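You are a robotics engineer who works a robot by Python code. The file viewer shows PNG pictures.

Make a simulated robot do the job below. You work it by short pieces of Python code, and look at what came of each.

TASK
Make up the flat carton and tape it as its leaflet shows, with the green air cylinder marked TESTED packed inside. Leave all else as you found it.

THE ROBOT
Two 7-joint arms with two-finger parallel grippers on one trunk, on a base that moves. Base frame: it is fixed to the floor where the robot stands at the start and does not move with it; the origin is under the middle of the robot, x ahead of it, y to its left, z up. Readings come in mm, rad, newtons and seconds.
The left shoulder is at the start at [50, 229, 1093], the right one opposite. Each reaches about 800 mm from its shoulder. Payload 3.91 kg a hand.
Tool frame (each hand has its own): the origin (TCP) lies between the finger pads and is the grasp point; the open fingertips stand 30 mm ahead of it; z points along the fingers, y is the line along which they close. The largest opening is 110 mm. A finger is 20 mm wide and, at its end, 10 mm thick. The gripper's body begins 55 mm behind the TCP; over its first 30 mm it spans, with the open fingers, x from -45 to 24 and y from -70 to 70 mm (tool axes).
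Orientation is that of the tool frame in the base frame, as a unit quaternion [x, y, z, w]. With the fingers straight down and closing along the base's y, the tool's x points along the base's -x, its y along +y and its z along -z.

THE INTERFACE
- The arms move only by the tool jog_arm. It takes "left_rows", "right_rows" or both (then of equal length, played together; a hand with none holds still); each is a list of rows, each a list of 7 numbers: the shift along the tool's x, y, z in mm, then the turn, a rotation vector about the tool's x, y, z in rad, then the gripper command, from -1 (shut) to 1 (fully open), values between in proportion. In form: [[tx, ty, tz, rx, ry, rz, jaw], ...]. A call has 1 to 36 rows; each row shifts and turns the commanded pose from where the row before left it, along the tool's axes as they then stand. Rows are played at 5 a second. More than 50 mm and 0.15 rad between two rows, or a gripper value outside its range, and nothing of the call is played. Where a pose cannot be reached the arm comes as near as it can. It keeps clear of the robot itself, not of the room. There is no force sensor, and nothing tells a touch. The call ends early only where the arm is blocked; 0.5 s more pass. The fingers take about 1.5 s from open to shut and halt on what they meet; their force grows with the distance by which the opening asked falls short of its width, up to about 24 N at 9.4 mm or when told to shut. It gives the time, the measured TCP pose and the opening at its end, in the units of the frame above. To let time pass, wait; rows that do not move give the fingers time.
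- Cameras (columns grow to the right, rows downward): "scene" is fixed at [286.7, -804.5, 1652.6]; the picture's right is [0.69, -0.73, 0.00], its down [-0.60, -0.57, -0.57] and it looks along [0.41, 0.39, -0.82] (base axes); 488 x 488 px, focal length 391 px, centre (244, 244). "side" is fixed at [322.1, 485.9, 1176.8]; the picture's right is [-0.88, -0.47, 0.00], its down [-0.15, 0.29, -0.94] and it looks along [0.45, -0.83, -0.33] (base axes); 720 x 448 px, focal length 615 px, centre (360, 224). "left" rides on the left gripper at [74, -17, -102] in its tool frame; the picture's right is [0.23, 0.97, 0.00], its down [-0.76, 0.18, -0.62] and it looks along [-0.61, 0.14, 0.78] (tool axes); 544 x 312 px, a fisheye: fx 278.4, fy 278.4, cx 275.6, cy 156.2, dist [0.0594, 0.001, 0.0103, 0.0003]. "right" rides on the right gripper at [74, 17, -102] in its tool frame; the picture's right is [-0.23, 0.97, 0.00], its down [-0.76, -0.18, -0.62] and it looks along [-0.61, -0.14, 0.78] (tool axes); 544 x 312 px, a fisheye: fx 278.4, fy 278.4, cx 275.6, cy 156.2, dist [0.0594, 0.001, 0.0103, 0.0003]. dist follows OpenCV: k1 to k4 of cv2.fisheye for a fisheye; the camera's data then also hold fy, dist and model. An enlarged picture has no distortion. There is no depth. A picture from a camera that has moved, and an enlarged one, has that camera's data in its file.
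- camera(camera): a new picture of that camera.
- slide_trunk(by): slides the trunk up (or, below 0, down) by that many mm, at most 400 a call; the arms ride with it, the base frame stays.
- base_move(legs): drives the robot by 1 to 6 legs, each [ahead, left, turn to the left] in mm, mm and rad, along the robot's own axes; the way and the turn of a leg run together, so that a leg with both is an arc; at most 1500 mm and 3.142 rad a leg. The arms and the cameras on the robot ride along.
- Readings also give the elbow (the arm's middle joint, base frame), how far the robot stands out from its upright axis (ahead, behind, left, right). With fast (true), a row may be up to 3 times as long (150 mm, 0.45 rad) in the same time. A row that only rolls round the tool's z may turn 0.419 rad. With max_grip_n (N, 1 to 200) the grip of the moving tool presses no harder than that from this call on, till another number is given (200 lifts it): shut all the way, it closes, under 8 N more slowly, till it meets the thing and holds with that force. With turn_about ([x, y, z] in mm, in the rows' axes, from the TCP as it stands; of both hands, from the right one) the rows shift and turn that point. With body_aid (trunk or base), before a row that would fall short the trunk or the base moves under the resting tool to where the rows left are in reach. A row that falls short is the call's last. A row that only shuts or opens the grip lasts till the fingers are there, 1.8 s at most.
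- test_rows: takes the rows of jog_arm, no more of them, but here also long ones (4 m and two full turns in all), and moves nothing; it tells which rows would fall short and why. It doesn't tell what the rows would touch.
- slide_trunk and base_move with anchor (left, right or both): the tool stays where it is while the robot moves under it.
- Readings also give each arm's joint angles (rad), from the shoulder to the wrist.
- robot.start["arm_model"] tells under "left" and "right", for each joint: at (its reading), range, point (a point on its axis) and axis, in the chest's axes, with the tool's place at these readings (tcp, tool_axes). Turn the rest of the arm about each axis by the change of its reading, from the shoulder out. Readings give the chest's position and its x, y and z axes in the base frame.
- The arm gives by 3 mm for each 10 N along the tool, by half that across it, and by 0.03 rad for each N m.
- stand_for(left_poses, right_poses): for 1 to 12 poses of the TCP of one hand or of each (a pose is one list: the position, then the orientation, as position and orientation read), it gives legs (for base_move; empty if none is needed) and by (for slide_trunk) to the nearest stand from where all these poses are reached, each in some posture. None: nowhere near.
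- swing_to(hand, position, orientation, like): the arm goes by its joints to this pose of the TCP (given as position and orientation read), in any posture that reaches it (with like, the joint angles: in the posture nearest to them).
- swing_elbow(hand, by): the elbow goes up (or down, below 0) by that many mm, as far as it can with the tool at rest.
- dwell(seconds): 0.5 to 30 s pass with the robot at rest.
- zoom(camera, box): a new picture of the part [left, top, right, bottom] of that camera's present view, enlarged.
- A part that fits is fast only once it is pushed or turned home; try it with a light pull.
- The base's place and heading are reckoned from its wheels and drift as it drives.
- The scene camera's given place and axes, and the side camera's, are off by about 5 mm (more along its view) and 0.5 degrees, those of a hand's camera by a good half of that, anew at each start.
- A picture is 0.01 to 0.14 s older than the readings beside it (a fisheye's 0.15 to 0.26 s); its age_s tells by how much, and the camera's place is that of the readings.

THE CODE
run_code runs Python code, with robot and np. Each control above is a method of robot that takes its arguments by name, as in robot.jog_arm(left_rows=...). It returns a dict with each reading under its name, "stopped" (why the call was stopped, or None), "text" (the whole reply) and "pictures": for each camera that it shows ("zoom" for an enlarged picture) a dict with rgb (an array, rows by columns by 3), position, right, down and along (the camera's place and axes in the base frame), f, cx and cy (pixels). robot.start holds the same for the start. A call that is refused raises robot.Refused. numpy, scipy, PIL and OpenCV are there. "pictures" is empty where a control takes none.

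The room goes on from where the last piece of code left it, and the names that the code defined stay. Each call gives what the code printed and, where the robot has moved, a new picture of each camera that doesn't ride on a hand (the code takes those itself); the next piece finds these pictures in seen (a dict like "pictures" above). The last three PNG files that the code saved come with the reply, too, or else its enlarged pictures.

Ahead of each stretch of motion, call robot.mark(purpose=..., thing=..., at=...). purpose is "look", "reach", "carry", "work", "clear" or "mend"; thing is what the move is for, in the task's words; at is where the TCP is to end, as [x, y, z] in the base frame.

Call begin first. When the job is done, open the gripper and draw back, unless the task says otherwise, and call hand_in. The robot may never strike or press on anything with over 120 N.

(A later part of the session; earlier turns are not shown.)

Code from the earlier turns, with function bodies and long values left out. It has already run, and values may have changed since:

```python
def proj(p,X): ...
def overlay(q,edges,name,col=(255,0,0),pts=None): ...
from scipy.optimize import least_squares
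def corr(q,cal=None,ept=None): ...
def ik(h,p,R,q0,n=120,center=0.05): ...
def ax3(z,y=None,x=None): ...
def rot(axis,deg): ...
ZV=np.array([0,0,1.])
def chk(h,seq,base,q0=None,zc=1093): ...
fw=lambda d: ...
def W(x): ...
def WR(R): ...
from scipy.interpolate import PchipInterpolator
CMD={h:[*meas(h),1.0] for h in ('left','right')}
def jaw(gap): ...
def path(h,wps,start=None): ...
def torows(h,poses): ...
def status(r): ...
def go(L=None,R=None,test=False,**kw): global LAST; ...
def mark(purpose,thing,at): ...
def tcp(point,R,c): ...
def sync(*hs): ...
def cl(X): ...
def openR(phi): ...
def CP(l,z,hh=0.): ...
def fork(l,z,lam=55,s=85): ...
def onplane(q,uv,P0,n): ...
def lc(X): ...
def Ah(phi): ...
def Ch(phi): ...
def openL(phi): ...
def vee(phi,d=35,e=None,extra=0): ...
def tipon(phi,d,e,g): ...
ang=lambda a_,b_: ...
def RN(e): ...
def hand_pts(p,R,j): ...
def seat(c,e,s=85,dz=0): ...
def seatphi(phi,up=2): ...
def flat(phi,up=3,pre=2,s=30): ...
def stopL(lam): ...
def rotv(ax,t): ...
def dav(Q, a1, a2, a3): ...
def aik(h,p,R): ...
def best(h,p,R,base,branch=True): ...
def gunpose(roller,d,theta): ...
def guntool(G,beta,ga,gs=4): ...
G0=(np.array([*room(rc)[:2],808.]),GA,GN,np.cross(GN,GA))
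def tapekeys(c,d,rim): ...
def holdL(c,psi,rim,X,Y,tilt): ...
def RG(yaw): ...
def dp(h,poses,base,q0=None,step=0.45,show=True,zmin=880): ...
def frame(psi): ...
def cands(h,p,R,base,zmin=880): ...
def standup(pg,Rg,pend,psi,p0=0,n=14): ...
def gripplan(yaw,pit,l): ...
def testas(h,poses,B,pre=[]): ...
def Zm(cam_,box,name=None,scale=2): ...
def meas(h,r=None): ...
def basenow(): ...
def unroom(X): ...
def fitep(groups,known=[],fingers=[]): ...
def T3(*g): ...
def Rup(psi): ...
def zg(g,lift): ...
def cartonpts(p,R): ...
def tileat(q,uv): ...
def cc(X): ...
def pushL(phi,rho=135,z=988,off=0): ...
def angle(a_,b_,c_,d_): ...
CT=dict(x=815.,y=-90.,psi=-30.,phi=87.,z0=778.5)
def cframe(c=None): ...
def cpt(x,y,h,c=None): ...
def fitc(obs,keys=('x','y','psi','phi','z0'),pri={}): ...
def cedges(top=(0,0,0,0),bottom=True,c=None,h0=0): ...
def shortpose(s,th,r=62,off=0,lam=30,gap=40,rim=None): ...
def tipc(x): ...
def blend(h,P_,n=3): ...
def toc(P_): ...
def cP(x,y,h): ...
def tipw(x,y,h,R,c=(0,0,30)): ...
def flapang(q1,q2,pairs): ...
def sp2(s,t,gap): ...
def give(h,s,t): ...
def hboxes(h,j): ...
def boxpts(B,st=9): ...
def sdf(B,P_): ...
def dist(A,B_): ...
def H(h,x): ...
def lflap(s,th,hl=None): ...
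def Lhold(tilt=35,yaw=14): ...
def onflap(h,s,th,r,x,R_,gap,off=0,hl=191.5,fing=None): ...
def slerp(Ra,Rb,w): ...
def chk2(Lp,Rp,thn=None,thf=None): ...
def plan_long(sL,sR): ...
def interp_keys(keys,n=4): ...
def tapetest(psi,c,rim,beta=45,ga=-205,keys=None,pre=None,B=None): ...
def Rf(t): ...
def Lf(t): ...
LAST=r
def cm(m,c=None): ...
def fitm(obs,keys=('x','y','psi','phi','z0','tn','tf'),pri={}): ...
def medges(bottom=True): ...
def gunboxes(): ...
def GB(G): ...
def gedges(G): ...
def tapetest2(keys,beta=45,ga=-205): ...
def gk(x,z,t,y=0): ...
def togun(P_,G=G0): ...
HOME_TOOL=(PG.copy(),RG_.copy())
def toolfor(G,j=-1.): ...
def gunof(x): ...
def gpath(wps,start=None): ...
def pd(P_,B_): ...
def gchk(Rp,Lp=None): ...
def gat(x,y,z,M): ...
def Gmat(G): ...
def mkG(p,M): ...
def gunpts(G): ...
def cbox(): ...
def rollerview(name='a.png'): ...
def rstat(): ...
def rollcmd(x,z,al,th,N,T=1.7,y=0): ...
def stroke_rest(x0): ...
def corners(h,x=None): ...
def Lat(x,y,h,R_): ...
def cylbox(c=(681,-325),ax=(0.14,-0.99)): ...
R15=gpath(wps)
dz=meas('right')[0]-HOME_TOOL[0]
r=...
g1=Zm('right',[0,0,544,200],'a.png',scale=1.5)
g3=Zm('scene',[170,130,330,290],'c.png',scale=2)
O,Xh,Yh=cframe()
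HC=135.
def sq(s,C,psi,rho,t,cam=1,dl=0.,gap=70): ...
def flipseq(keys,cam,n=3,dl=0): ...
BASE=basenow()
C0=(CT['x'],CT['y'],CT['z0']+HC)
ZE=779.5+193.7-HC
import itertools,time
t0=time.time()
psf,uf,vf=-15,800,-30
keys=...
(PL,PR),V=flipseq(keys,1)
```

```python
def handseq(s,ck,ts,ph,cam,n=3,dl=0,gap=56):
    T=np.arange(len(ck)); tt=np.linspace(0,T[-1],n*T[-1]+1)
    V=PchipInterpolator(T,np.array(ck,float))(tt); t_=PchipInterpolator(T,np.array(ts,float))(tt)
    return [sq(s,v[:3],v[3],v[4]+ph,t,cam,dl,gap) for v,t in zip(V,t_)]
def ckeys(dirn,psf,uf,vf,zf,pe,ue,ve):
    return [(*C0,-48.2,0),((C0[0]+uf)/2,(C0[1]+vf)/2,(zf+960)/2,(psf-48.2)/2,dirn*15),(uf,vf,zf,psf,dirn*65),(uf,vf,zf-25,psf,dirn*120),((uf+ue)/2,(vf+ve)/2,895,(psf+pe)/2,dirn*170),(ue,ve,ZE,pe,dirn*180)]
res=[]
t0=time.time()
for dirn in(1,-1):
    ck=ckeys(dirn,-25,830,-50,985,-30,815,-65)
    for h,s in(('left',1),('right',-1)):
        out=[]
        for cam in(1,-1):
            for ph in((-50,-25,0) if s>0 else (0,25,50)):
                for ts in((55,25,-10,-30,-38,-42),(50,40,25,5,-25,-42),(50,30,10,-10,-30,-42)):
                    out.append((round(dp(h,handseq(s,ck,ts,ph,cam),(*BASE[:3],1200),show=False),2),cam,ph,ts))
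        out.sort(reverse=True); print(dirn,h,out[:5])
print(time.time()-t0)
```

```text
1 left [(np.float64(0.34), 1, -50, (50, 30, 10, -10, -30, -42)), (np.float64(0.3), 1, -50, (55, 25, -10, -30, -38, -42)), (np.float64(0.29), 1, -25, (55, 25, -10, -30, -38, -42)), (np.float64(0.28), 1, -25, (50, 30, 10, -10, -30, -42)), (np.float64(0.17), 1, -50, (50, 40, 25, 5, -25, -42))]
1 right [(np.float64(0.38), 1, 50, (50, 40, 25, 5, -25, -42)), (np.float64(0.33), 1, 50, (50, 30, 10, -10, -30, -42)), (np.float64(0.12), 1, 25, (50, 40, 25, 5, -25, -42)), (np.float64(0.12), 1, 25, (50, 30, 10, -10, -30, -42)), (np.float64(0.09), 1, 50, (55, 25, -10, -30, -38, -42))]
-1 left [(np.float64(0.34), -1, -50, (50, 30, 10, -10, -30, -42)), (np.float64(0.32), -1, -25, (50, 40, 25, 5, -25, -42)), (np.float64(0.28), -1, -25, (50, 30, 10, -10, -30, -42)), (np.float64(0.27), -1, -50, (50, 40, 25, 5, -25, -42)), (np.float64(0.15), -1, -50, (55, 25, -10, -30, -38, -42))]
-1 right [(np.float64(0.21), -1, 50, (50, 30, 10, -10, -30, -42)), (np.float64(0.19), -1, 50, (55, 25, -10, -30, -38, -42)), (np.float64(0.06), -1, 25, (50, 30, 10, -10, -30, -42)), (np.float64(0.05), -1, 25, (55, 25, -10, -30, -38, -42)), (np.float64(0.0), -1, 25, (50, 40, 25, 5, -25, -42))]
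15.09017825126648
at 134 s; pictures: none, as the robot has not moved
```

```python
def flipplan(dl,rows=(6,7,7,7,5),C0=None,psi0=None):
    C0=C0 or (CT['x'],CT['y'],CT['z0']+HC); psi0=psi0 or CT['psi']
    ck=[(*C0,psi0,0),(830,-75,968,-38,12),(828,-52,985,-27,62),(825,-52,968,-27,118),(816,-70,895,-35,170),(812,-78,ZE+1,-38,180)]
    T=np.r_[0,np.cumsum(rows)]; tt=np.arange(0,T[-1]+1)
    V=PchipInterpolator(T,np.array(ck,float))(tt)
    tl=PchipInterpolator(T,[48,30,10,-12,-34,-46])(tt); tr=PchipInterpolator(T,[48,38,20,-5,-36,-52])(tt)
    f_=lambda t:dl*(0.85+0.25*np.sin(np.radians(t))**2)
    return [sq(1,v[:3],v[3],v[4]-45,t,1,f_(t),56) for v,t in zip(V,tl)],[sq(-1,v[:3],v[3],v[4]+48,t,1,f_(t),56) for v,t in zip(V,tr)],V
def flipbox(v):
    X,Y=frame(v[3]); r_=np.radians(v[4]); U=ZV*np.cos(r_)+Y*np.sin(r_); return (np.array(v[:3]),np.stack([X,np.cross(U,X),U],1),np.array([[(-133.3,133.3),(-92.3,92.3),(-HC,193.7-HC)]]))
def hp(h,x): return boxpts(hboxes(h,x[2]))@x[1].T+x[0]
FL,FR,V=flipplan(5.5); GP=gunpts(G0)
for i in range(0,len(V),2):
    B_=flipbox(V[i]); P_=boxpts(B_[2],30)@B_[1].T+B_[0]
    body=lambda h,x:sdf(hboxes(h,x[2])[4:],(boxpts(B_[2],12)@B_[1].T+B_[0]-x[0])@x[1]).min()
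    print(i,V[i].round(),'carton zmin %.0f umin %.0f'%(P_[:,2].min(),P_[:,0].min()),'body L %.0f R %.0f'%(body('left',FL[i]),body('right',FR[i])),'R-cyl %.0f R-gun %.0f'%(pd(hp('right',FR[i]),cylbox()),pd(GP,H('right',FR[i]))),'zmin L %.0f R %.0f'%(hp('left',FL[i])[:,2].min(),hp('right',FR[i])[:,2].min()))
O,Xh,Yh=cframe(); sync('right')
pl,Rl,_=FL[0]; pr,Rr,_=FR[0]; L0=CMD['left']; R0=CMD['right']
def tipat(P_,R_): return tcp(P_,R_,[0,0,30])
tl0=L0[0]+30*L0[1][:,2]; tl1=pl+30*Rl[:,2]; tr1=pr+30*Rr[:,2]
L12=path('left',[(L0[0]+[0,0,22],None,None,2),(tipat(cP(90,-55,235),slerp(L0[1],Rl,.45)),slerp(L0[1],Rl,.45),jaw(65),6),(tipat(cP(180,-25,205),slerp(L0[1],Rl,.8)),slerp(L0[1],Rl,.8),jaw(56),4),(pl+22*Xh,Rl,jaw(56),4)])
R16=path('right',[(R0[0]-30*R0[1][:,2]+[0,0,28],None,None,2),(np.array([830,-470,935.]),slerp(R0[1],Rr,.3),jaw(56),4),(np.array([745,-330,960.]),slerp(R0[1],Rr,.75),None,5),(pr-22*Xh,Rr,None,5)])
for i,(l,r_) in enumerate(zip(L12,R16)): print(i,'L-carton %.0f R-carton %.0f R-cyl %.0f R-gun %.0f'%(pd(hp('left',l),cbox()),pd(hp('right',r_),cbox()),pd(hp('right',r_),cylbox()),pd(GP,H('right',r_))))
r=go(L12,R16,test=True)
r=go(L12[1::2]+FL[::2],R16[1::2]+FR[::2],test=True)
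r=go([FL[0]]+FL[1:],[FR[0]]+FR[1:],test=True)
```

```text
0 [831. -93. 914. -48.   0.] carton zmin 779 umin 670 body L 41 R 41 R-cyl 78 R-gun 123 zmin L 885 R 884
2 [831. -87. 937. -45.   2.] carton zmin 799 umin 669 body L 49 R 45 R-cyl 97 R-gun 133 zmin L 907 R 905
4 [830. -81. 956. -41.   6.] carton zmin 812 umin 663 body L 56 R 49 R-cyl 108 R-gun 136 zmin L 927 R 922
6 [830. -75. 968. -38.  12.] carton zmin 817 umin 655 body L 62 R 53 R-cyl 110 R-gun 133 zmin L 941 R 929
8 [830. -67. 975. -34.  22.] carton zmin 816 umin 642 body L 67 R 58 R-cyl 103 R-gun 119 zmin L 953 R 921
10 [829. -59. 981. -30.  37.] carton zmin 818 umin 628 body L 71 R 63 R-cyl 91 R-gun 102 zmin L 962 R 912
12 [828. -53. 985. -27.  54.] carton zmin 831 umin 622 body L 75 R 68 R-cyl 80 R-gun 78 zmin L 956 R 897
14 [828. -52. 985. -27.  70.] carton zmin 851 umin 626 body L 78 R 72 R-cyl 67 R-gun 65 zmin L 941 R 884
16 [827. -52. 981. -27.  86.] carton zmin 879 umin 640 body L 80 R 76 R-cyl 56 R-gun 76 zmin L 915 R 865
18 [826. -52. 975. -27. 102.] carton zmin 873 umin 631 body L 78 R 79 R-cyl 36 R-gun 95 zmin L 893 R 861
20 [825. -52. 968. -27. 118.] carton zmin 859 umin 620 body L 74 R 79 R-cyl 41 R-gun 125 zmin L 883 R 869
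22 [823. -55. 954. -28. 135.] carton zmin 847 umin 618 body L 67 R 72 R-cyl 54 R-gun 145 zmin L 882 R 882
24 [820. -61. 931. -31. 152.] carton zmin 836 umin 627 body L 59 R 61 R-cyl 58 R-gun 128 zmin L 869 R 886
26 [817. -68. 906. -34. 166.] carton zmin 827 umin 641 body L 51 R 50 R-cyl 58 R-gun 113 zmin L 862 R 880
28 [815. -72. 884. -36. 173.] carton zmin 815 umin 649 body L 43 R 39 R-cyl 53 R-gun 97 zmin L 849 R 855
30 [813. -75. 862. -37. 178.] carton zmin 800 umin 656 body L 36 R 29 R-cyl 44 R-gun 77 zmin L 831 R 832
32 [812. -78. 839. -38. 180.] carton zmin 780 umin 657 body L 29 R 20 R-cyl 31 R-gun 60 zmin L 810 R 809
0 L-carton 10 R-carton 240 R-cyl 142 R-gun 11
1 L-carton 18 R-carton 246 R-cyl 145 R-gun 18
2 L-carton 20 R-carton 238 R-cyl 144 R-gun 34
3 L-carton 21 R-carton 221 R-cyl 137 R-gun 51
4 L-carton 21 R-carton 201 R-cyl 131 R-gun 62
5 L-carton 21 R-carton 179 R-cyl 128 R-gun 67
6 L-carton 21 R-carton 155 R-cyl 124 R-gun 75
7 L-carton 19 R-carton 127 R-cyl 121 R-gun 80
8 L-carton 15 R-carton 100 R-cyl 121 R-gun 82
9 L-carton 6 R-carton 80 R-cyl 113 R-gun 93
10 L-carton 14 R-carton 67 R-cyl 105 R-gun 109
11 L-carton 27 R-carton 51 R-cyl 100 R-gun 118
12 L-carton 29 R-carton 41 R-cyl 93 R-gun 123
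13 L-carton 28 R-carton 33 R-cyl 84 R-gun 126
14 L-carton 24 R-carton 25 R-cyl 76 R-gun 126
15 L-carton 17 R-carton 17 R-cyl 69 R-gun 124
left_rows 16 max step 34.8 0.158
right_rows 16 max step 37.5 0.096
every row is in reach
left_rows 25 max step 62.5 0.317
right_rows 25 max step 73.4 0.342
every row is in reach
left_rows 33 max step 191.4 1.809
right_rows 33 max step 345.9 1.065
every row is in reach
at 134 s; pictures: scene, side
```

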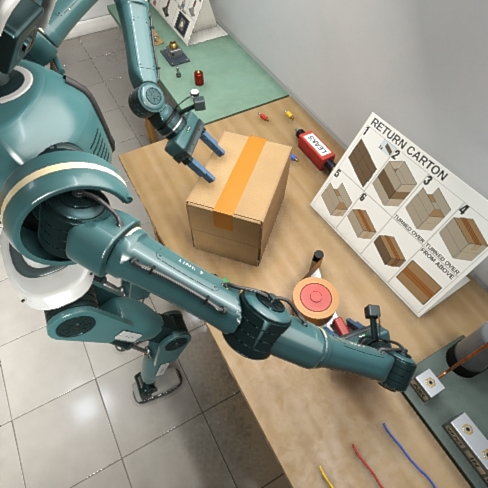

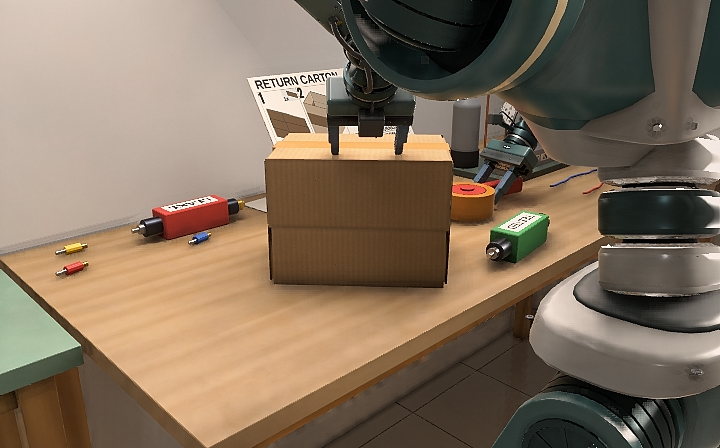

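```python
L12=path('left',[(L0[0]+[0,0,24],None,None,2),(tipat(cP(90,-55,246),slerp(L0[1],Rl,.45)),slerp(L0[1],Rl,.45),jaw(65),6),(tipat(cP(182,-25,218),slerp(L0[1],Rl,.78)),slerp(L0[1],Rl,.78),jaw(56),5),(pl+22*Xh,Rl,jaw(56),4)])
R16=path('right',[(R0[0]-30*R0[1][:,2]+[0,0,28],None,None,2),(np.array([830,-470,935.]),slerp(R0[1],Rr,.3),jaw(56),4),(np.array([745,-330,960.]),slerp(R0[1],Rr,.75),None,6),(pr-22*Xh,Rr,None,5)])
print([round(pd(hp('left',l),cbox())) for l in L12])
mark('reach','carton',pl)
r=go(L12,R16)
g1=Zm('left',[0,0,544,200],'a.png',scale=1.5); overlay(corr(g1),medges(),'a.png')
g2=Zm('right',[0,0,544,200],'b.png',scale=1.5); overlay(corr(g2),medges(),'b.png')
g3=Zm('side',[190,60,540,310],'c.png',scale=2); overlay(corr(g3),medges(),'c.png')
```

```text
[10, 20, 24, 27, 30, 31, 31, 30, 28, 22, 18, 25, 29, 29, 28, 23, 17]
left at [950.9  40.4 931.4] off [-0.3  1.7 -0.9] rot [ 0.1  0.  -0.4] gap 56.5 q [1.646, 0.339, -2.442, 1.044, -2.882, -1.037, 0.105]
right at [ 711.2 -221.6  931.3] off [-0.5  3.9 -0. ] rot [-0.2  0.5 -0.4] gap 55.8 q [1.463, 1.487, -2.143, 2.201, -0.593, 0.492, -0.686]
t 138.0 chest [ 407.4  -25.6 1198.3]
at 138 s; pictures: scene, side, a.png, b.png, c.png
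```

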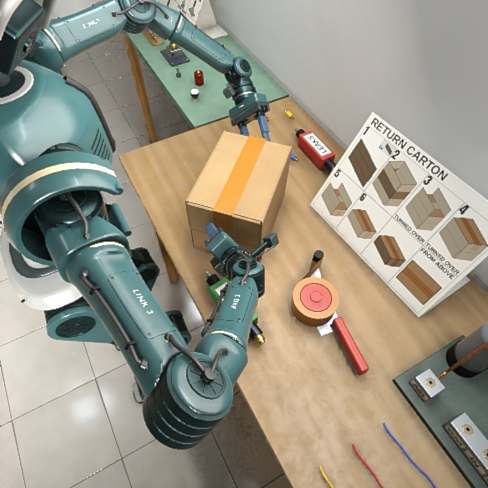

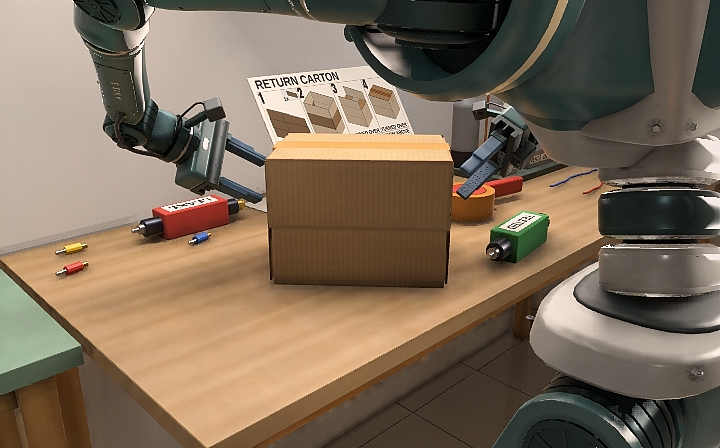

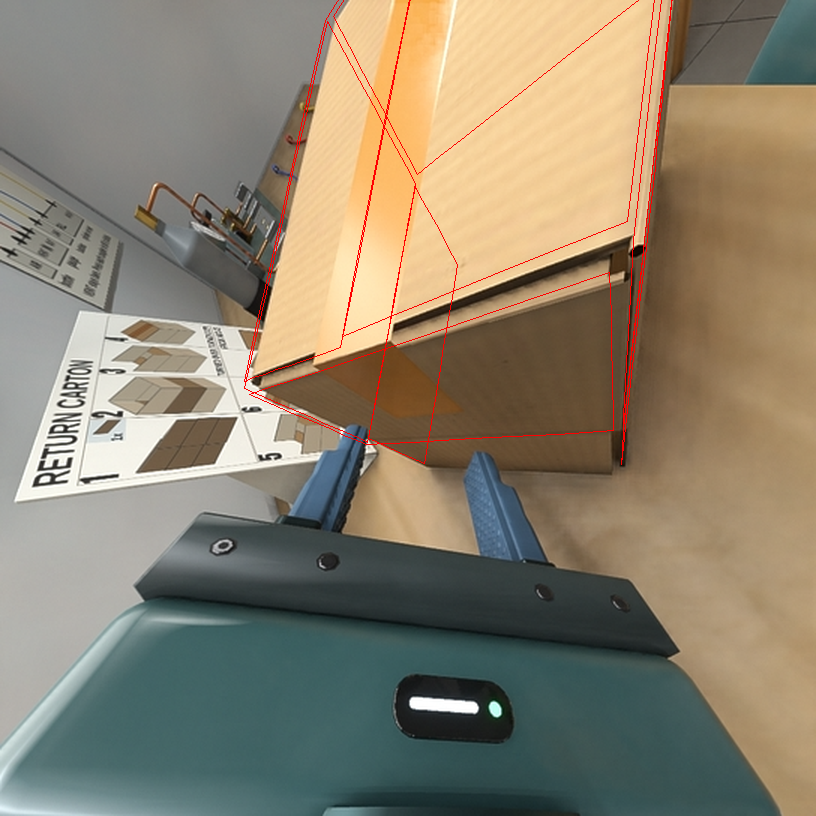

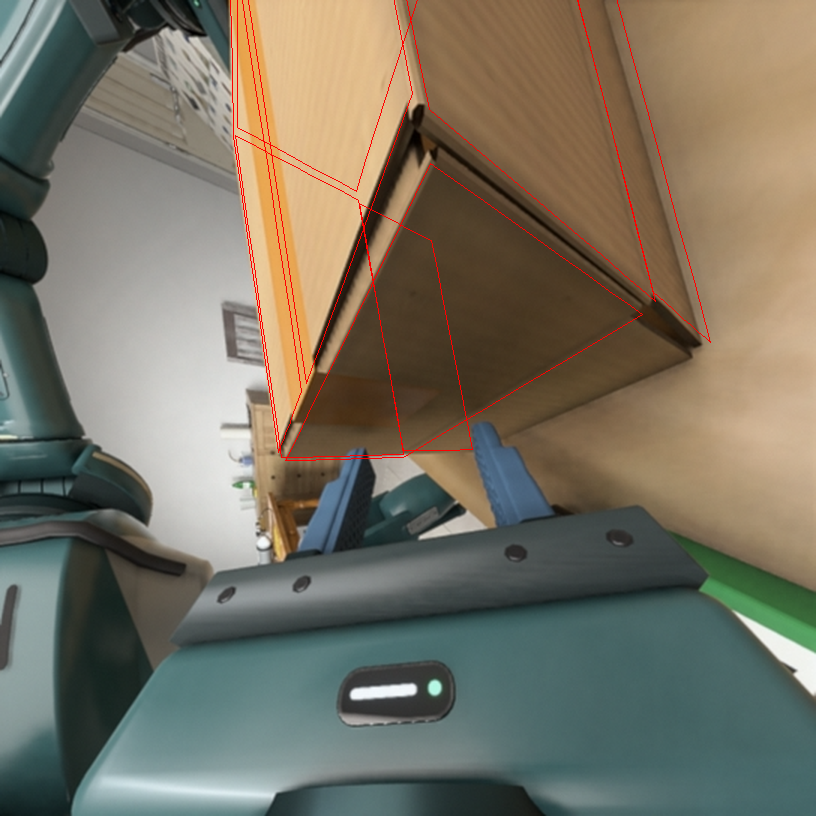

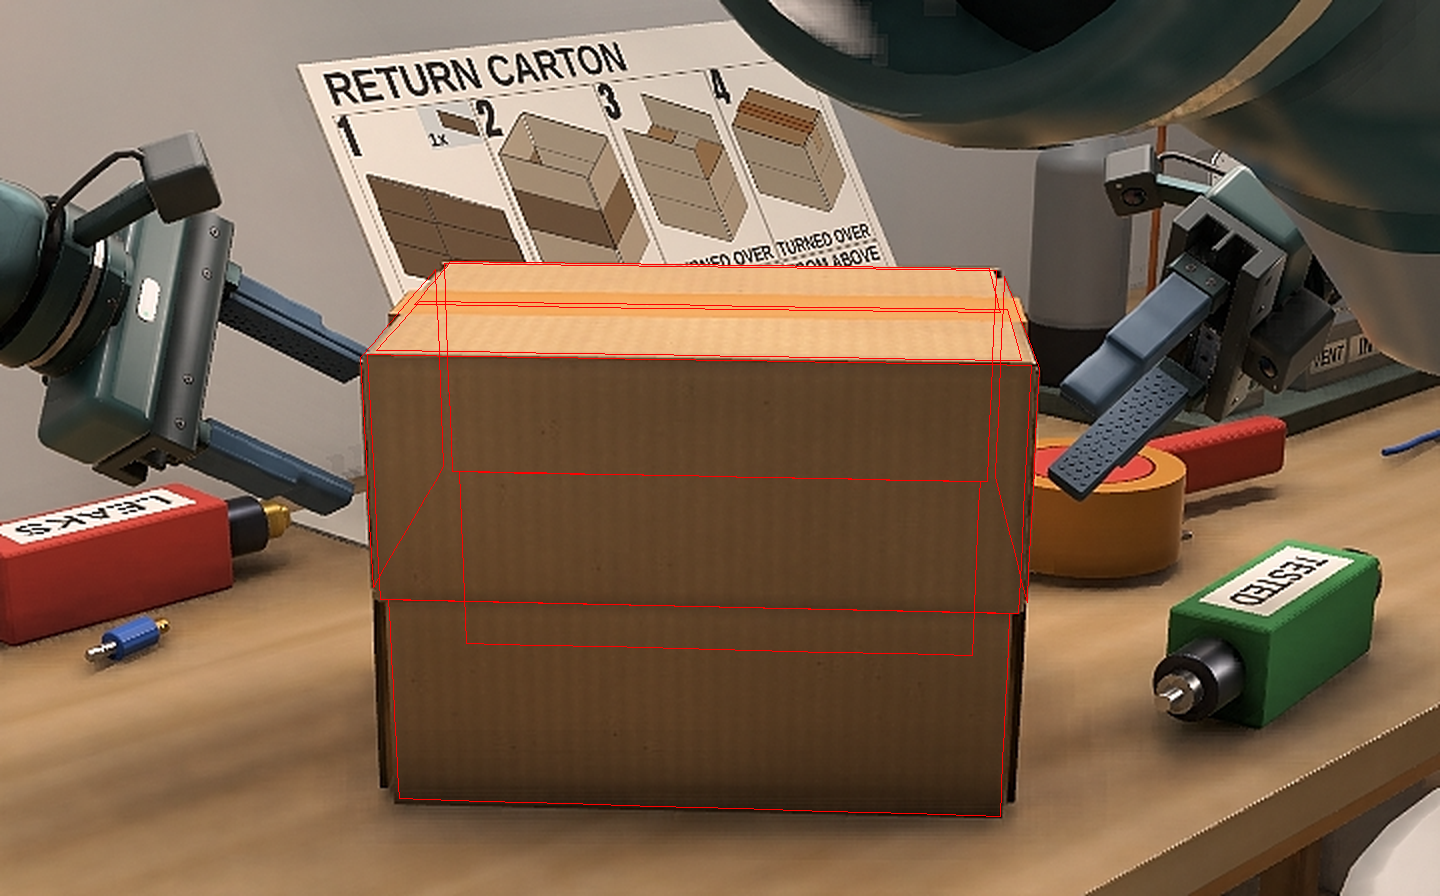

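```python
sync(); HC=138.; ZE=779.5+193.7-HC
FL,FR,V=flipplan(6,rows=(6,7,8,8,6))
for h,P_ in(('left',FL),('right',FR)):
    v=np.array(torows(h,P_)); print(h,np.linalg.norm(v[1:,3:6],axis=1).round(2),np.linalg.norm(v[:,:3],axis=1).max())
r=go(FL,FR,test=True)
dp('left',FL,basenow(),q0=LAST['left_joint angles'])
```

```text
left [0.  0.  0.1 0.1 0.1 0.1 0.1 0.1 0.1 0.1 0.2 0.1 0.1 0.1 0.1 0.1 0.1 0.1 0.1 0.1 0.1 0.1 0.1 0.1 0.1 0.1 0.1 0.1 0.1 0.1 0.1 0.1 0.  0.  0. ] 23.79865376210017
right [0.  0.  0.  0.1 0.1 0.1 0.1 0.1 0.1 0.1 0.1 0.1 0.1 0.1 0.1 0.1 0.1 0.1 0.1 0.1 0.1 0.1 0.1 0.1 0.1 0.1 0.1 0.1 0.1 0.1 0.1 0.1 0.1 0.  0. ] 20.727259214274852
left_rows 36 max step 23.8 0.158
right_rows 36 max step 20.7 0.154
every row is in reach
margin -1.0
  0 [1.62, 0.42, -2.27, 1.17, -3.08, -0.93, 0.22] elbow [ 747.  314. 1199.] -1.0
  5 [1.65, 0.46, -2.25, 1.12, -3.07, -1.19, 0.43] elbow [ 742.  327. 1207.] -1.0
  10 [1.65, 0.41, -2.4, 0.99, -2.9, -1.49, 0.84] elbow [ 747.  315. 1208.] -1.0
  15 [1.58, 0.27, -2.7, 0.83, -2.47, -1.79, 1.35] elbow [ 758.  279. 1184.] -1.0
  20 [1.57, 0.33, -2.77, 0.98, -2.27, -1.72, 1.84] elbow [ 753.  295. 1179.] -1.0
  25 [1.68, 0.3, -2.93, 1.23, -2.09, -1.47, 2.29] elbow [ 755.  290. 1211.] -1.0
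  30 [1.73, 0.14, -3.08, 1.29, -1.97, -1.26, 2.6] elbow [ 764.  244. 1228.] -1.0
  35 [1.71, 0.08, -3.08, 1.32, -1.92, -1.06, 2.63] elbow [ 766.  227. 1220.] -1.0
at 138 s; pictures: scene, side
```

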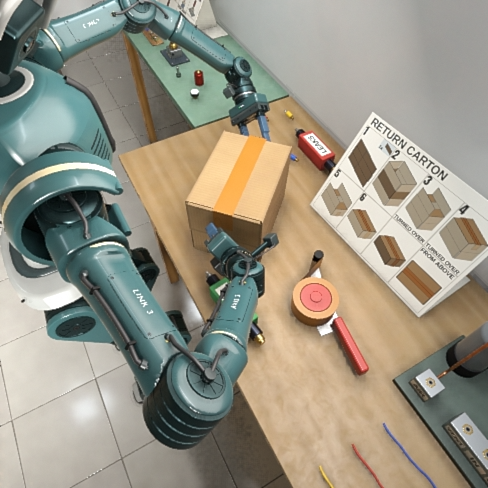

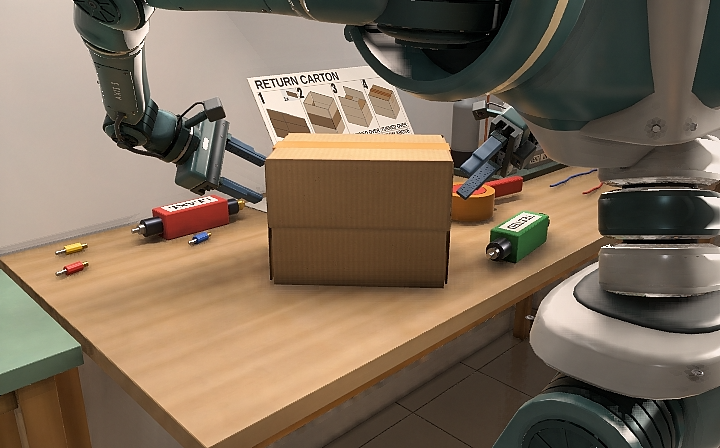

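```python
FL,FR,V=flipplan(6,rows=(6,8,9,9,6))
Ls=path('left',[(FL[0][0]+8*Xh,FL[0][1],None,2),(*FL[0],2)]); Rs=path('right',[(FR[0][0]-8*Xh,FR[0][1],None,2),(*FR[0],2)])
mark('reach','carton',FL[0][0])
r=go(Ls,Rs)
def sqstat(psi=None):
    X=frame(psi or CT['psi'])[0]; o=[]
    for h,s in(('left',1),('right',-1)):
        p,R_=meas(h); pc,Rc,_=CMD[h]; o.append(s*((p+30*R_[:,2])-(pc+30*Rc[:,2]))@X)
    print('give along the squeeze',np.round(o,1))
sqstat()
g1=Zm('left',[150,60,400,220],'a.png',scale=1.5)
g2=Zm('right',[150,60,400,220],'b.png',scale=1.5)
g3=Zm('side',[190,60,540,310],'c.png',scale=2); overlay(corr(g3),medges(),'c.png')
```

```text
left at [939.4  26.6 935. ] off [ 5.   2.9 -0.3] rot [ 0.4 -0.5  1.1] gap 56.5 q [1.684, 0.356, -2.44, 1.159, -2.869, -0.935, 0.105]
right at [ 726.4 -216.3  932.5] off [-2.  -5.9 -1.8] rot [ 0.  -0.   0.7] gap 55.8 q [1.47, 1.431, -2.117, 2.166, -0.572, 0.497, -0.672]
t 139.1 chest [ 407.5  -25.6 1198.2]
give along the squeeze [6.1 5.6]
at 139 s; pictures: scene, side, a.png, b.png, c.png
```

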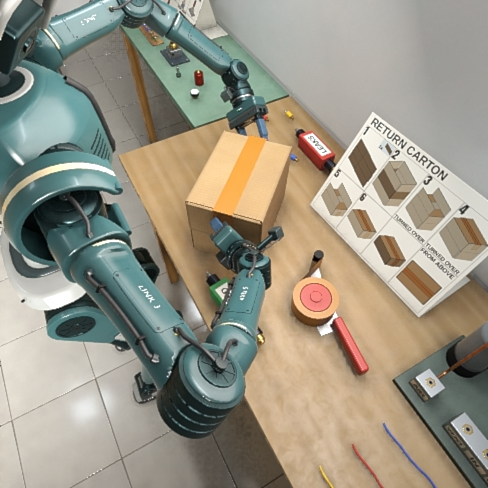

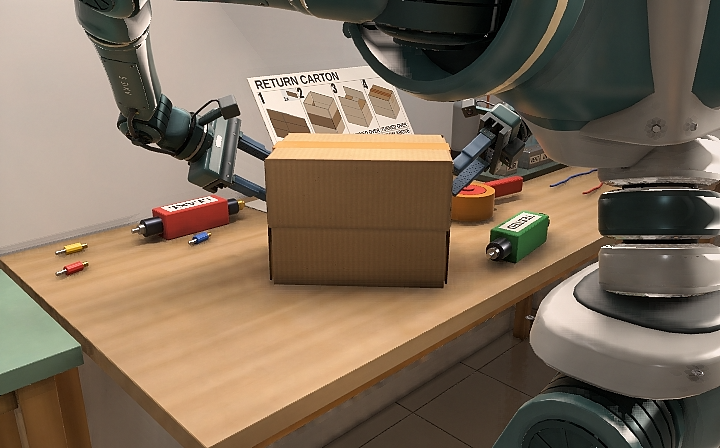

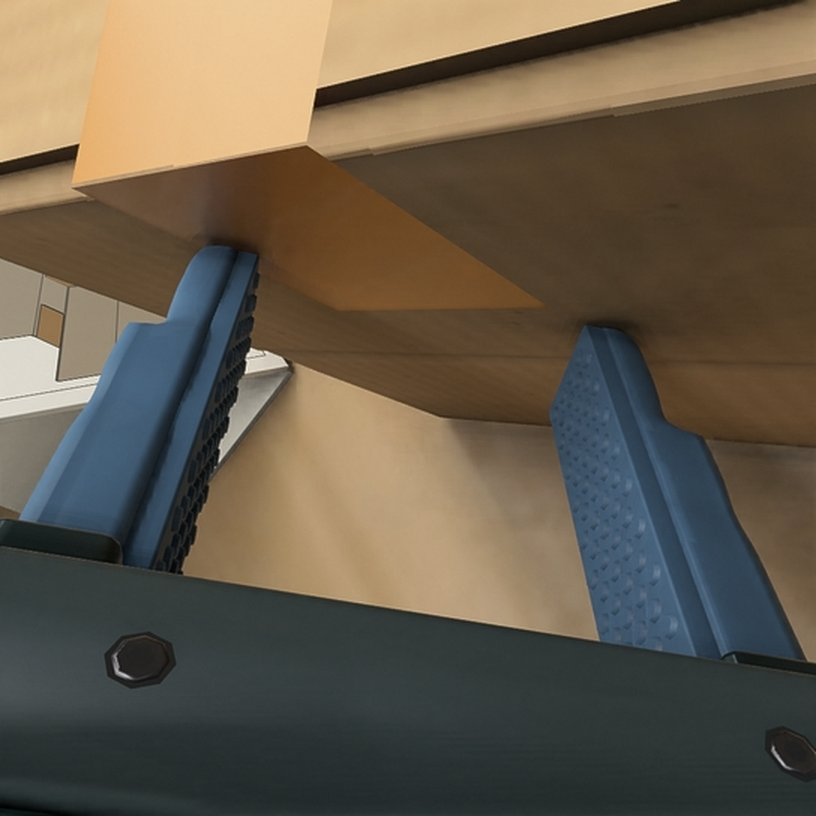

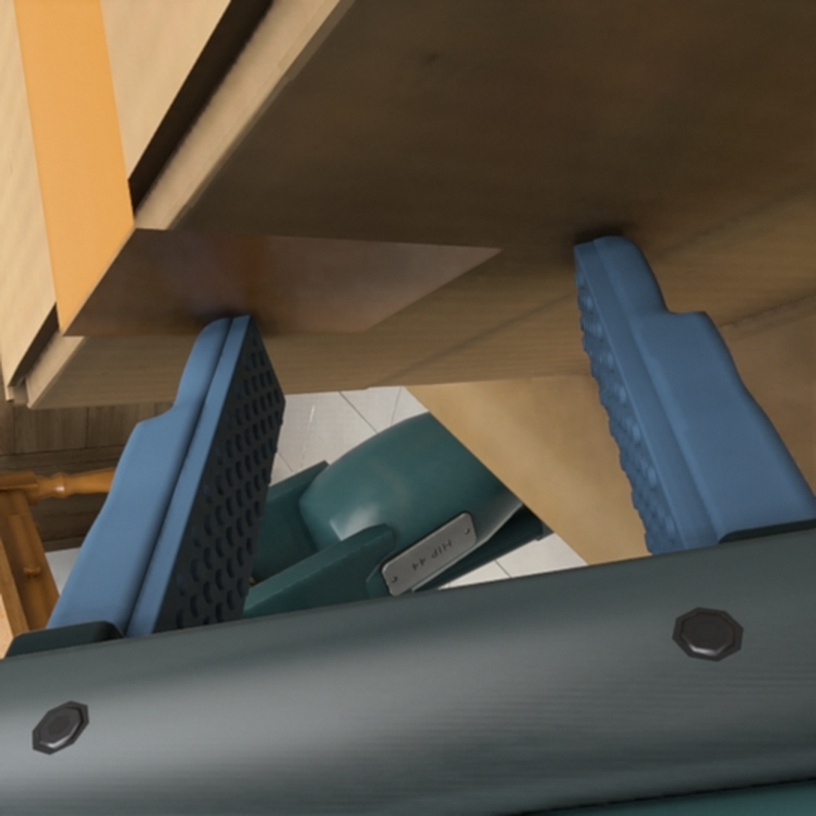

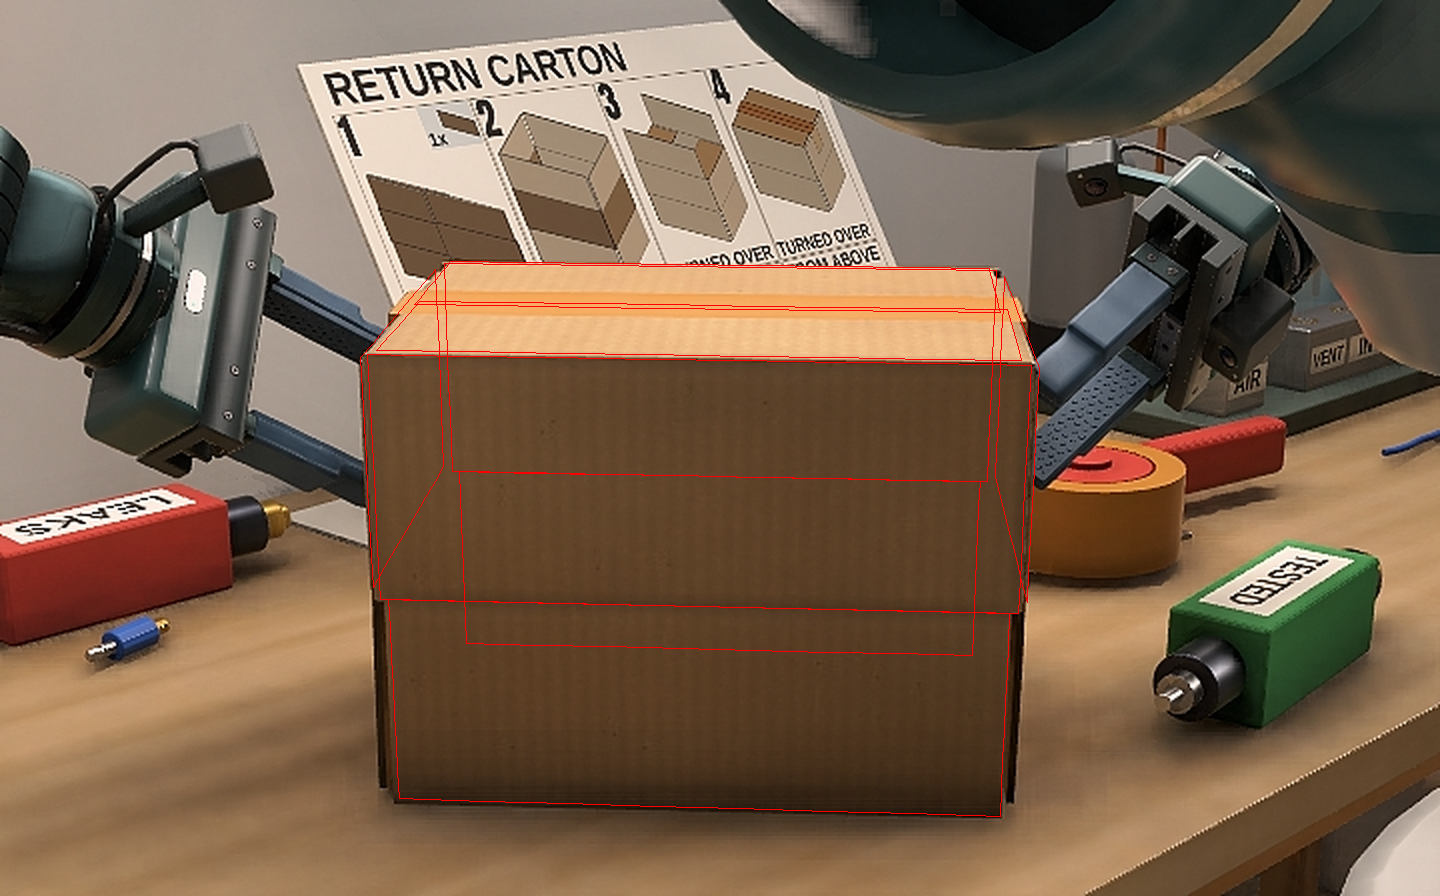

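```python
mark('carry','carton',FL[-1][0])
def give2(psi):
    X=frame(psi)[0]; o=[]
    for h,s in(('left',1),('right',-1)):
        p,R_=meas(h); pc,Rc,_=CMD[h]; o.append(s*((p+30*R_[:,2])-(pc+30*Rc[:,2]))@X)
    return np.array(o)
r=go(FL[1:17],FR[1:17]); g=give2(V[16][3]); print('give',g)
if not r.get('stopped') and 6.5<g.sum()<19:
    r=go(FL[17:33],FR[17:33]); g=give2(V[32][3]); print('give',g); iv=32
else: iv=16
def bedges(B_):
    p,R_,b_=B_; b_=b_[0]; C_=[p+R_@np.array([x,y,z]) for x in b_[0] for y in b_[1] for z in b_[2]]
    return [(unroom(C_[i]),unroom(C_[j])) for i in range(8) for j in range(i) if bin(i^j).count('1')==1]
g1=Zm('scene',[110,60,370,320],'a.png',scale=2); overlay(corr(g1),bedges(flipbox(V[iv])),'a.png')
g3=Zm('side',[160,20,560,310],'c.png',scale=2); overlay(corr(g3),bedges(flipbox(V[iv])),'c.png')
```

```text
left at [904.2  93.3 985.7] off [ 3.5  4.5 -0.6] rot [ 0.2 -0.1  0.7] gap 56.5 q [1.522, 0.365, -2.445, 0.813, -2.695, -1.735, 1.417]
right at [ 761.  -205.   978.7] off [ 0.  -7.7 -0.9] rot [ 0.2 -0.2 -0.3] gap 56.1 q [1.216, 1.271, -2.063, 1.941, 0.541, 0.935, -0.62]
t 143.0 chest [ 406.7  -25.8 1200.2]
give [5.6 6.9]
left at [898.1  73.8 905.9] off [3.8 5.6 0.3] rot [ 0.7 -0.3  1.4] gap 56.2 q [1.628, 0.476, -2.585, 1.281, -2.524, -1.028, 2.801]
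right at [ 736.6 -213.1  909.2] off [ 1.3 -6.9 -1.2] rot [-0.2 -0.   0. ] gap 56.1 q [1.639, 1.316, -2.419, 2.1, -0.126, 0.41, 1.772]
t 146.8 chest [ 407.   -26.6 1200.1]
give [7.3 5. ]
at 147 s; pictures: scene, side, a.png, c.png
```

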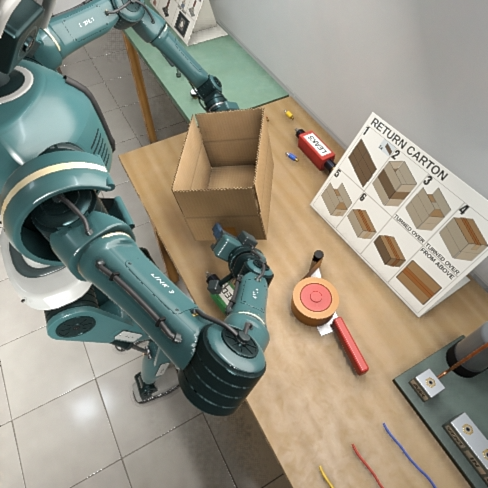

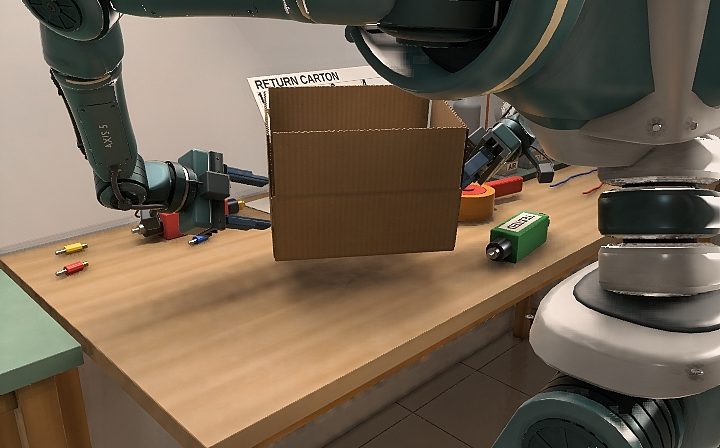

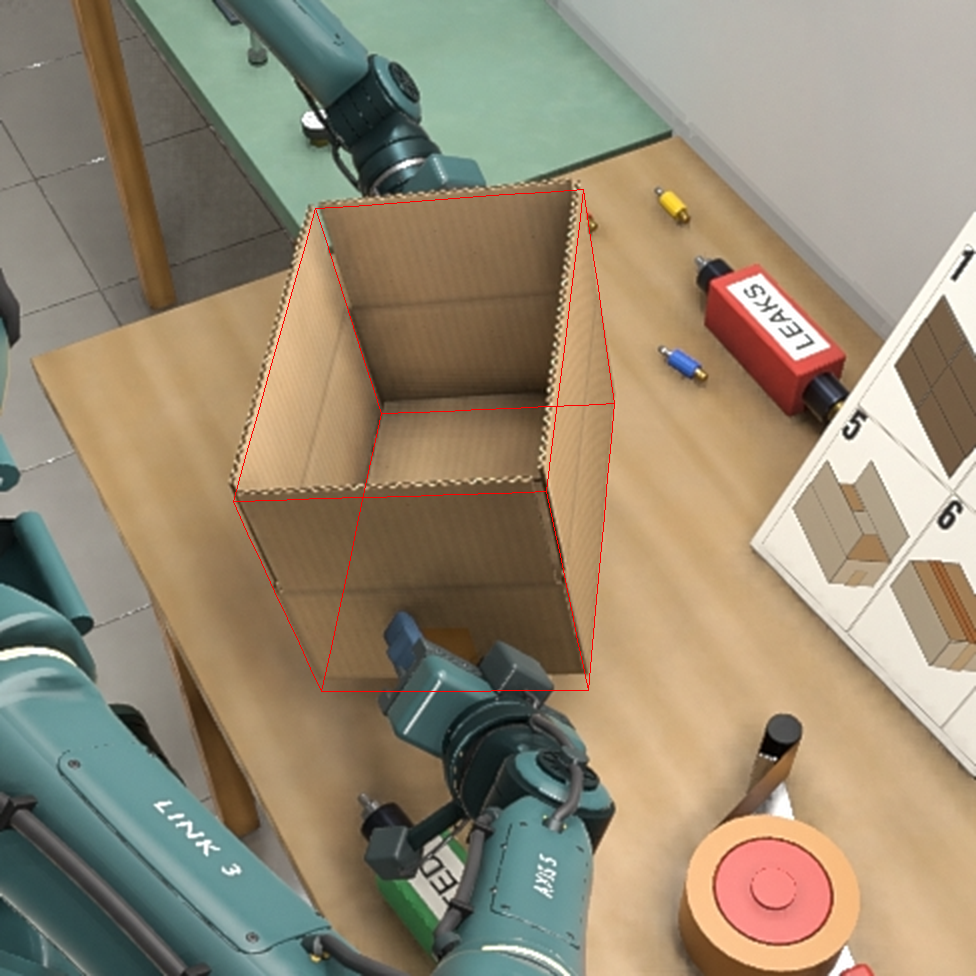

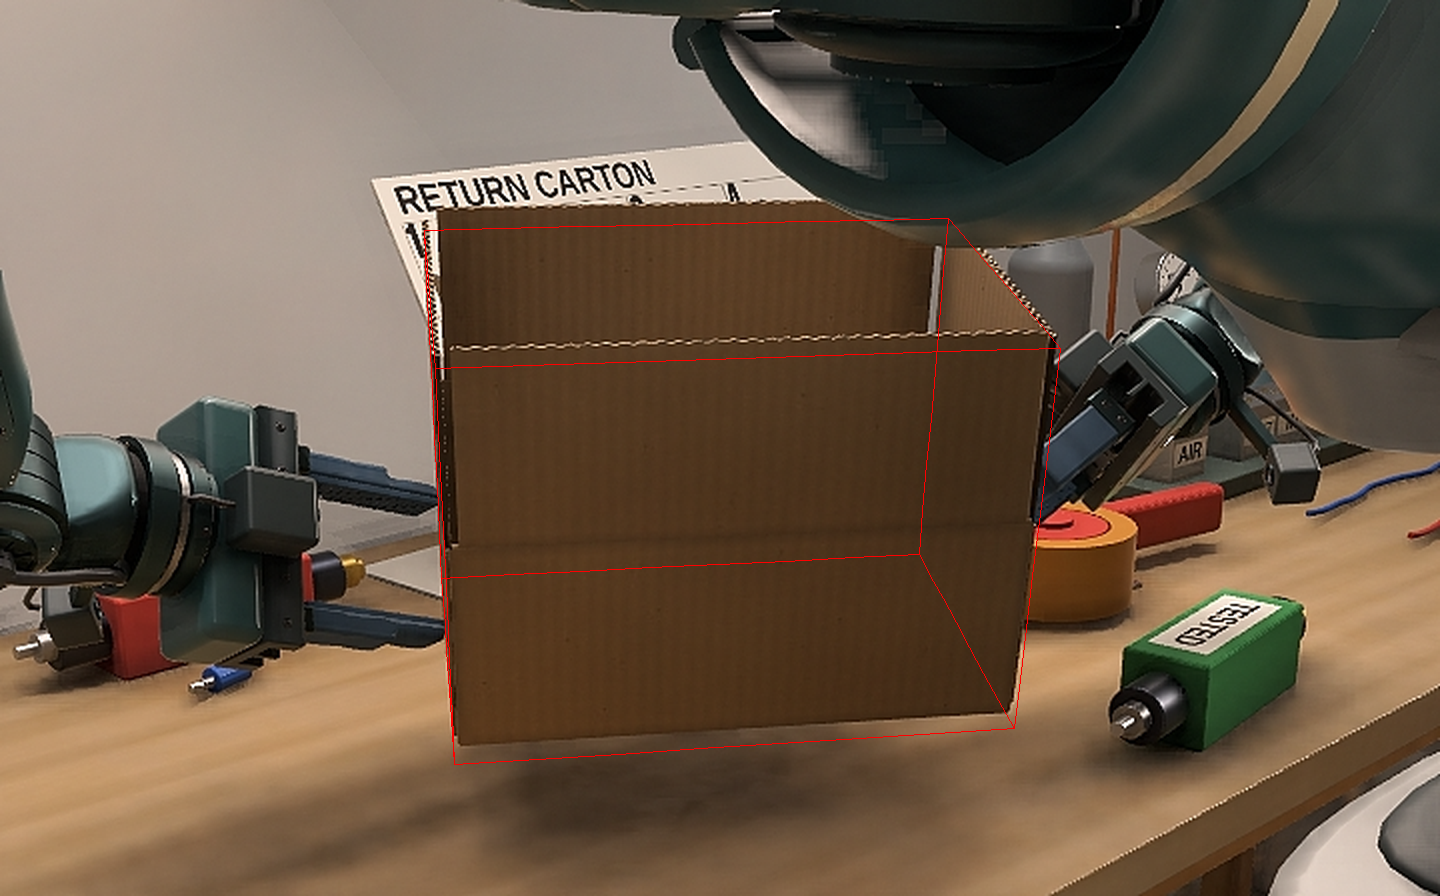

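```python
obs=[(g3,(460,745),(129.5,-92,2.2)),(g3,(1008,712),(-129.5,-92,2.2)),(g3,(452,349),(126,-91,193.7)),(g3,(1046,332),(-126,-91,193.7)),(g3,(438,210),(126,91,193.7)),(g3,(455,547),(129.5,-92,104.2)),(g3,(1033,522),(-129.5,-92,104.2)),
(g1,(313,207),(126,-91,193.7)),(g1,(234,484),(-126,-91,193.7)),(g1,(579,188),(126,91,193.7)),(g1,(543,472),(-126,91,193.7)),(g1,(587,672),(-131,90,2.2))]
def pose6(v):
    X,Y=frame(v[3]); M=np.stack([X,Y,ZV],1); return np.array(v[:3]),rot(Y,v[5])@rot(X,v[4])@M
def res6(v):
    p,M=pose6(v); r=[]
    for q,uv,m in obs: qq=corr(q); X=unroom(p+M@(np.array(m)-[0,0,55.7])); r+=list((proj(qq,X)[0]-uv)*np.linalg.norm(X-qq['position'])/qq['f'])
    return r
s=least_squares(res6,[816,-70,895,-35,-10,0]); print(s.x,V[32],s.fun)
p,M=pose6(s.x); print('bottom corners z',[round((p+M@np.array([x,y,-55.7]))[2]) for x in(130,-130) for y in(-92,92)])
for h in('left','right'):
    pp,R_=meas(h); print(h,[np.round(M.T@(pp+R_@np.array([-10,sg*33,30])-p)+[0,0,55.7]) for sg in(1,-1)])
```

```text
[816.1 -69.8 903.2 -34.9 -10.6   0.2] [816. -70. 895. -35. 170.] [ 0.7 -0.4 -0.7 -0.5  0.4  0.5 -0.1  0.4  0.3  1.1 -0.9 -0.3 -1.1 -0.8 -0.7 -0.2  0.1  0.5 -0.1 -2.6  0.3 -0.5 -0.5  3.6]
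bottom corners z [832, 866, 831, 865]
left [array([135.,  16.,  77.]), array([134., -31.,  31.])]
right [array([-133.,  -11.,   77.]), array([-133.,   32.,   28.])]
at 147 s; pictures: none, as the robot has not moved
```

```python
ck=[tuple(V[32]),(814,-74,862,-36.5,178),(812,-78,836,-38,180.6),(812,-78,ZE-8.3,-38,180.6)]
T=np.array([0,3,6,8]); tt=np.arange(1,9); V2=PchipInterpolator(T,np.array(ck))(tt)
tl=PchipInterpolator(T,[-34,-41,-45,-45])(tt); tr=PchipInterpolator(T,[-36,-46,-52,-52])(tt)
f_=lambda t:6*(0.85+0.25*np.sin(np.radians(t))**2)
SL=[sq(1,v[:3],v[3],v[4]-45,t,1,f_(t),56) for v,t in zip(V2,tl)]; SR=[sq(-1,v[:3],v[3],v[4]+48,t,1,f_(t),56) for v,t in zip(V2,tr)]
Xe=frame(-38)[0]
OL=path('left',[(SL[-1][0]+10*Xe,None,None,2),(SL[-1][0]+28*Xe+[0,0,14],None,None,2)],start=SL[-1]); OR=path('right',[(SR[-1][0]-10*Xe,None,None,2),(SR[-1][0]-26*Xe+[0,0,16],None,None,2)],start=SR[-1])
print([round(pd(hp('right',x),cylbox())) for x in SR+OR],[round(hp('left',x)[:,2].min()) for x in SL],[round(hp('right',x)[:,2].min()) for x in SR])
r=robot.test_rows(left_rows=torows('left',SL+OL),right_rows=torows('right',SR+OR)); print(r['text'])
if 'every row' in r['text']:
    mark('carry','carton',SL[-1][0]); r=go(SL,SR); print(give2(-38))
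    g3=Zm('side',[160,60,560,320],'c.png',scale=2); overlay(corr(g3),bedges(flipbox((812,-78,ZE,-38,180))),'c.png')
    g1=Zm('right',[0,0,544,312],'a.png',scale=1.5)
```

```text
[53, 48, 43, 38, 33, 28, 23, 19, 19, 20, 27, 27] [848, 840, 831, 822, 813, 806, 801, 797] [854, 842, 832, 822, 813, 806, 801, 797]
every row is in reach
left at [899.3  59.5 844.5] off [4.8 4.5 0.4] rot [ 0.5 -0.7  1.2] gap 56.5 q [1.557, 0.41, -2.573, 1.258, -2.583, -0.794, 2.934]
right at [ 733.7 -217.5  844.3] off [ 0.  -5.8 -0.8] rot [0.  0.2 0.6] gap 55.8 q [1.368, 1.121, -2.229, 1.813, -0.307, 0.661, 2.066]
t 148.8 chest [ 407.   -24.9 1200.5]
[7.  4.8]
at 149 s; pictures: scene, side, c.png, a.png
```

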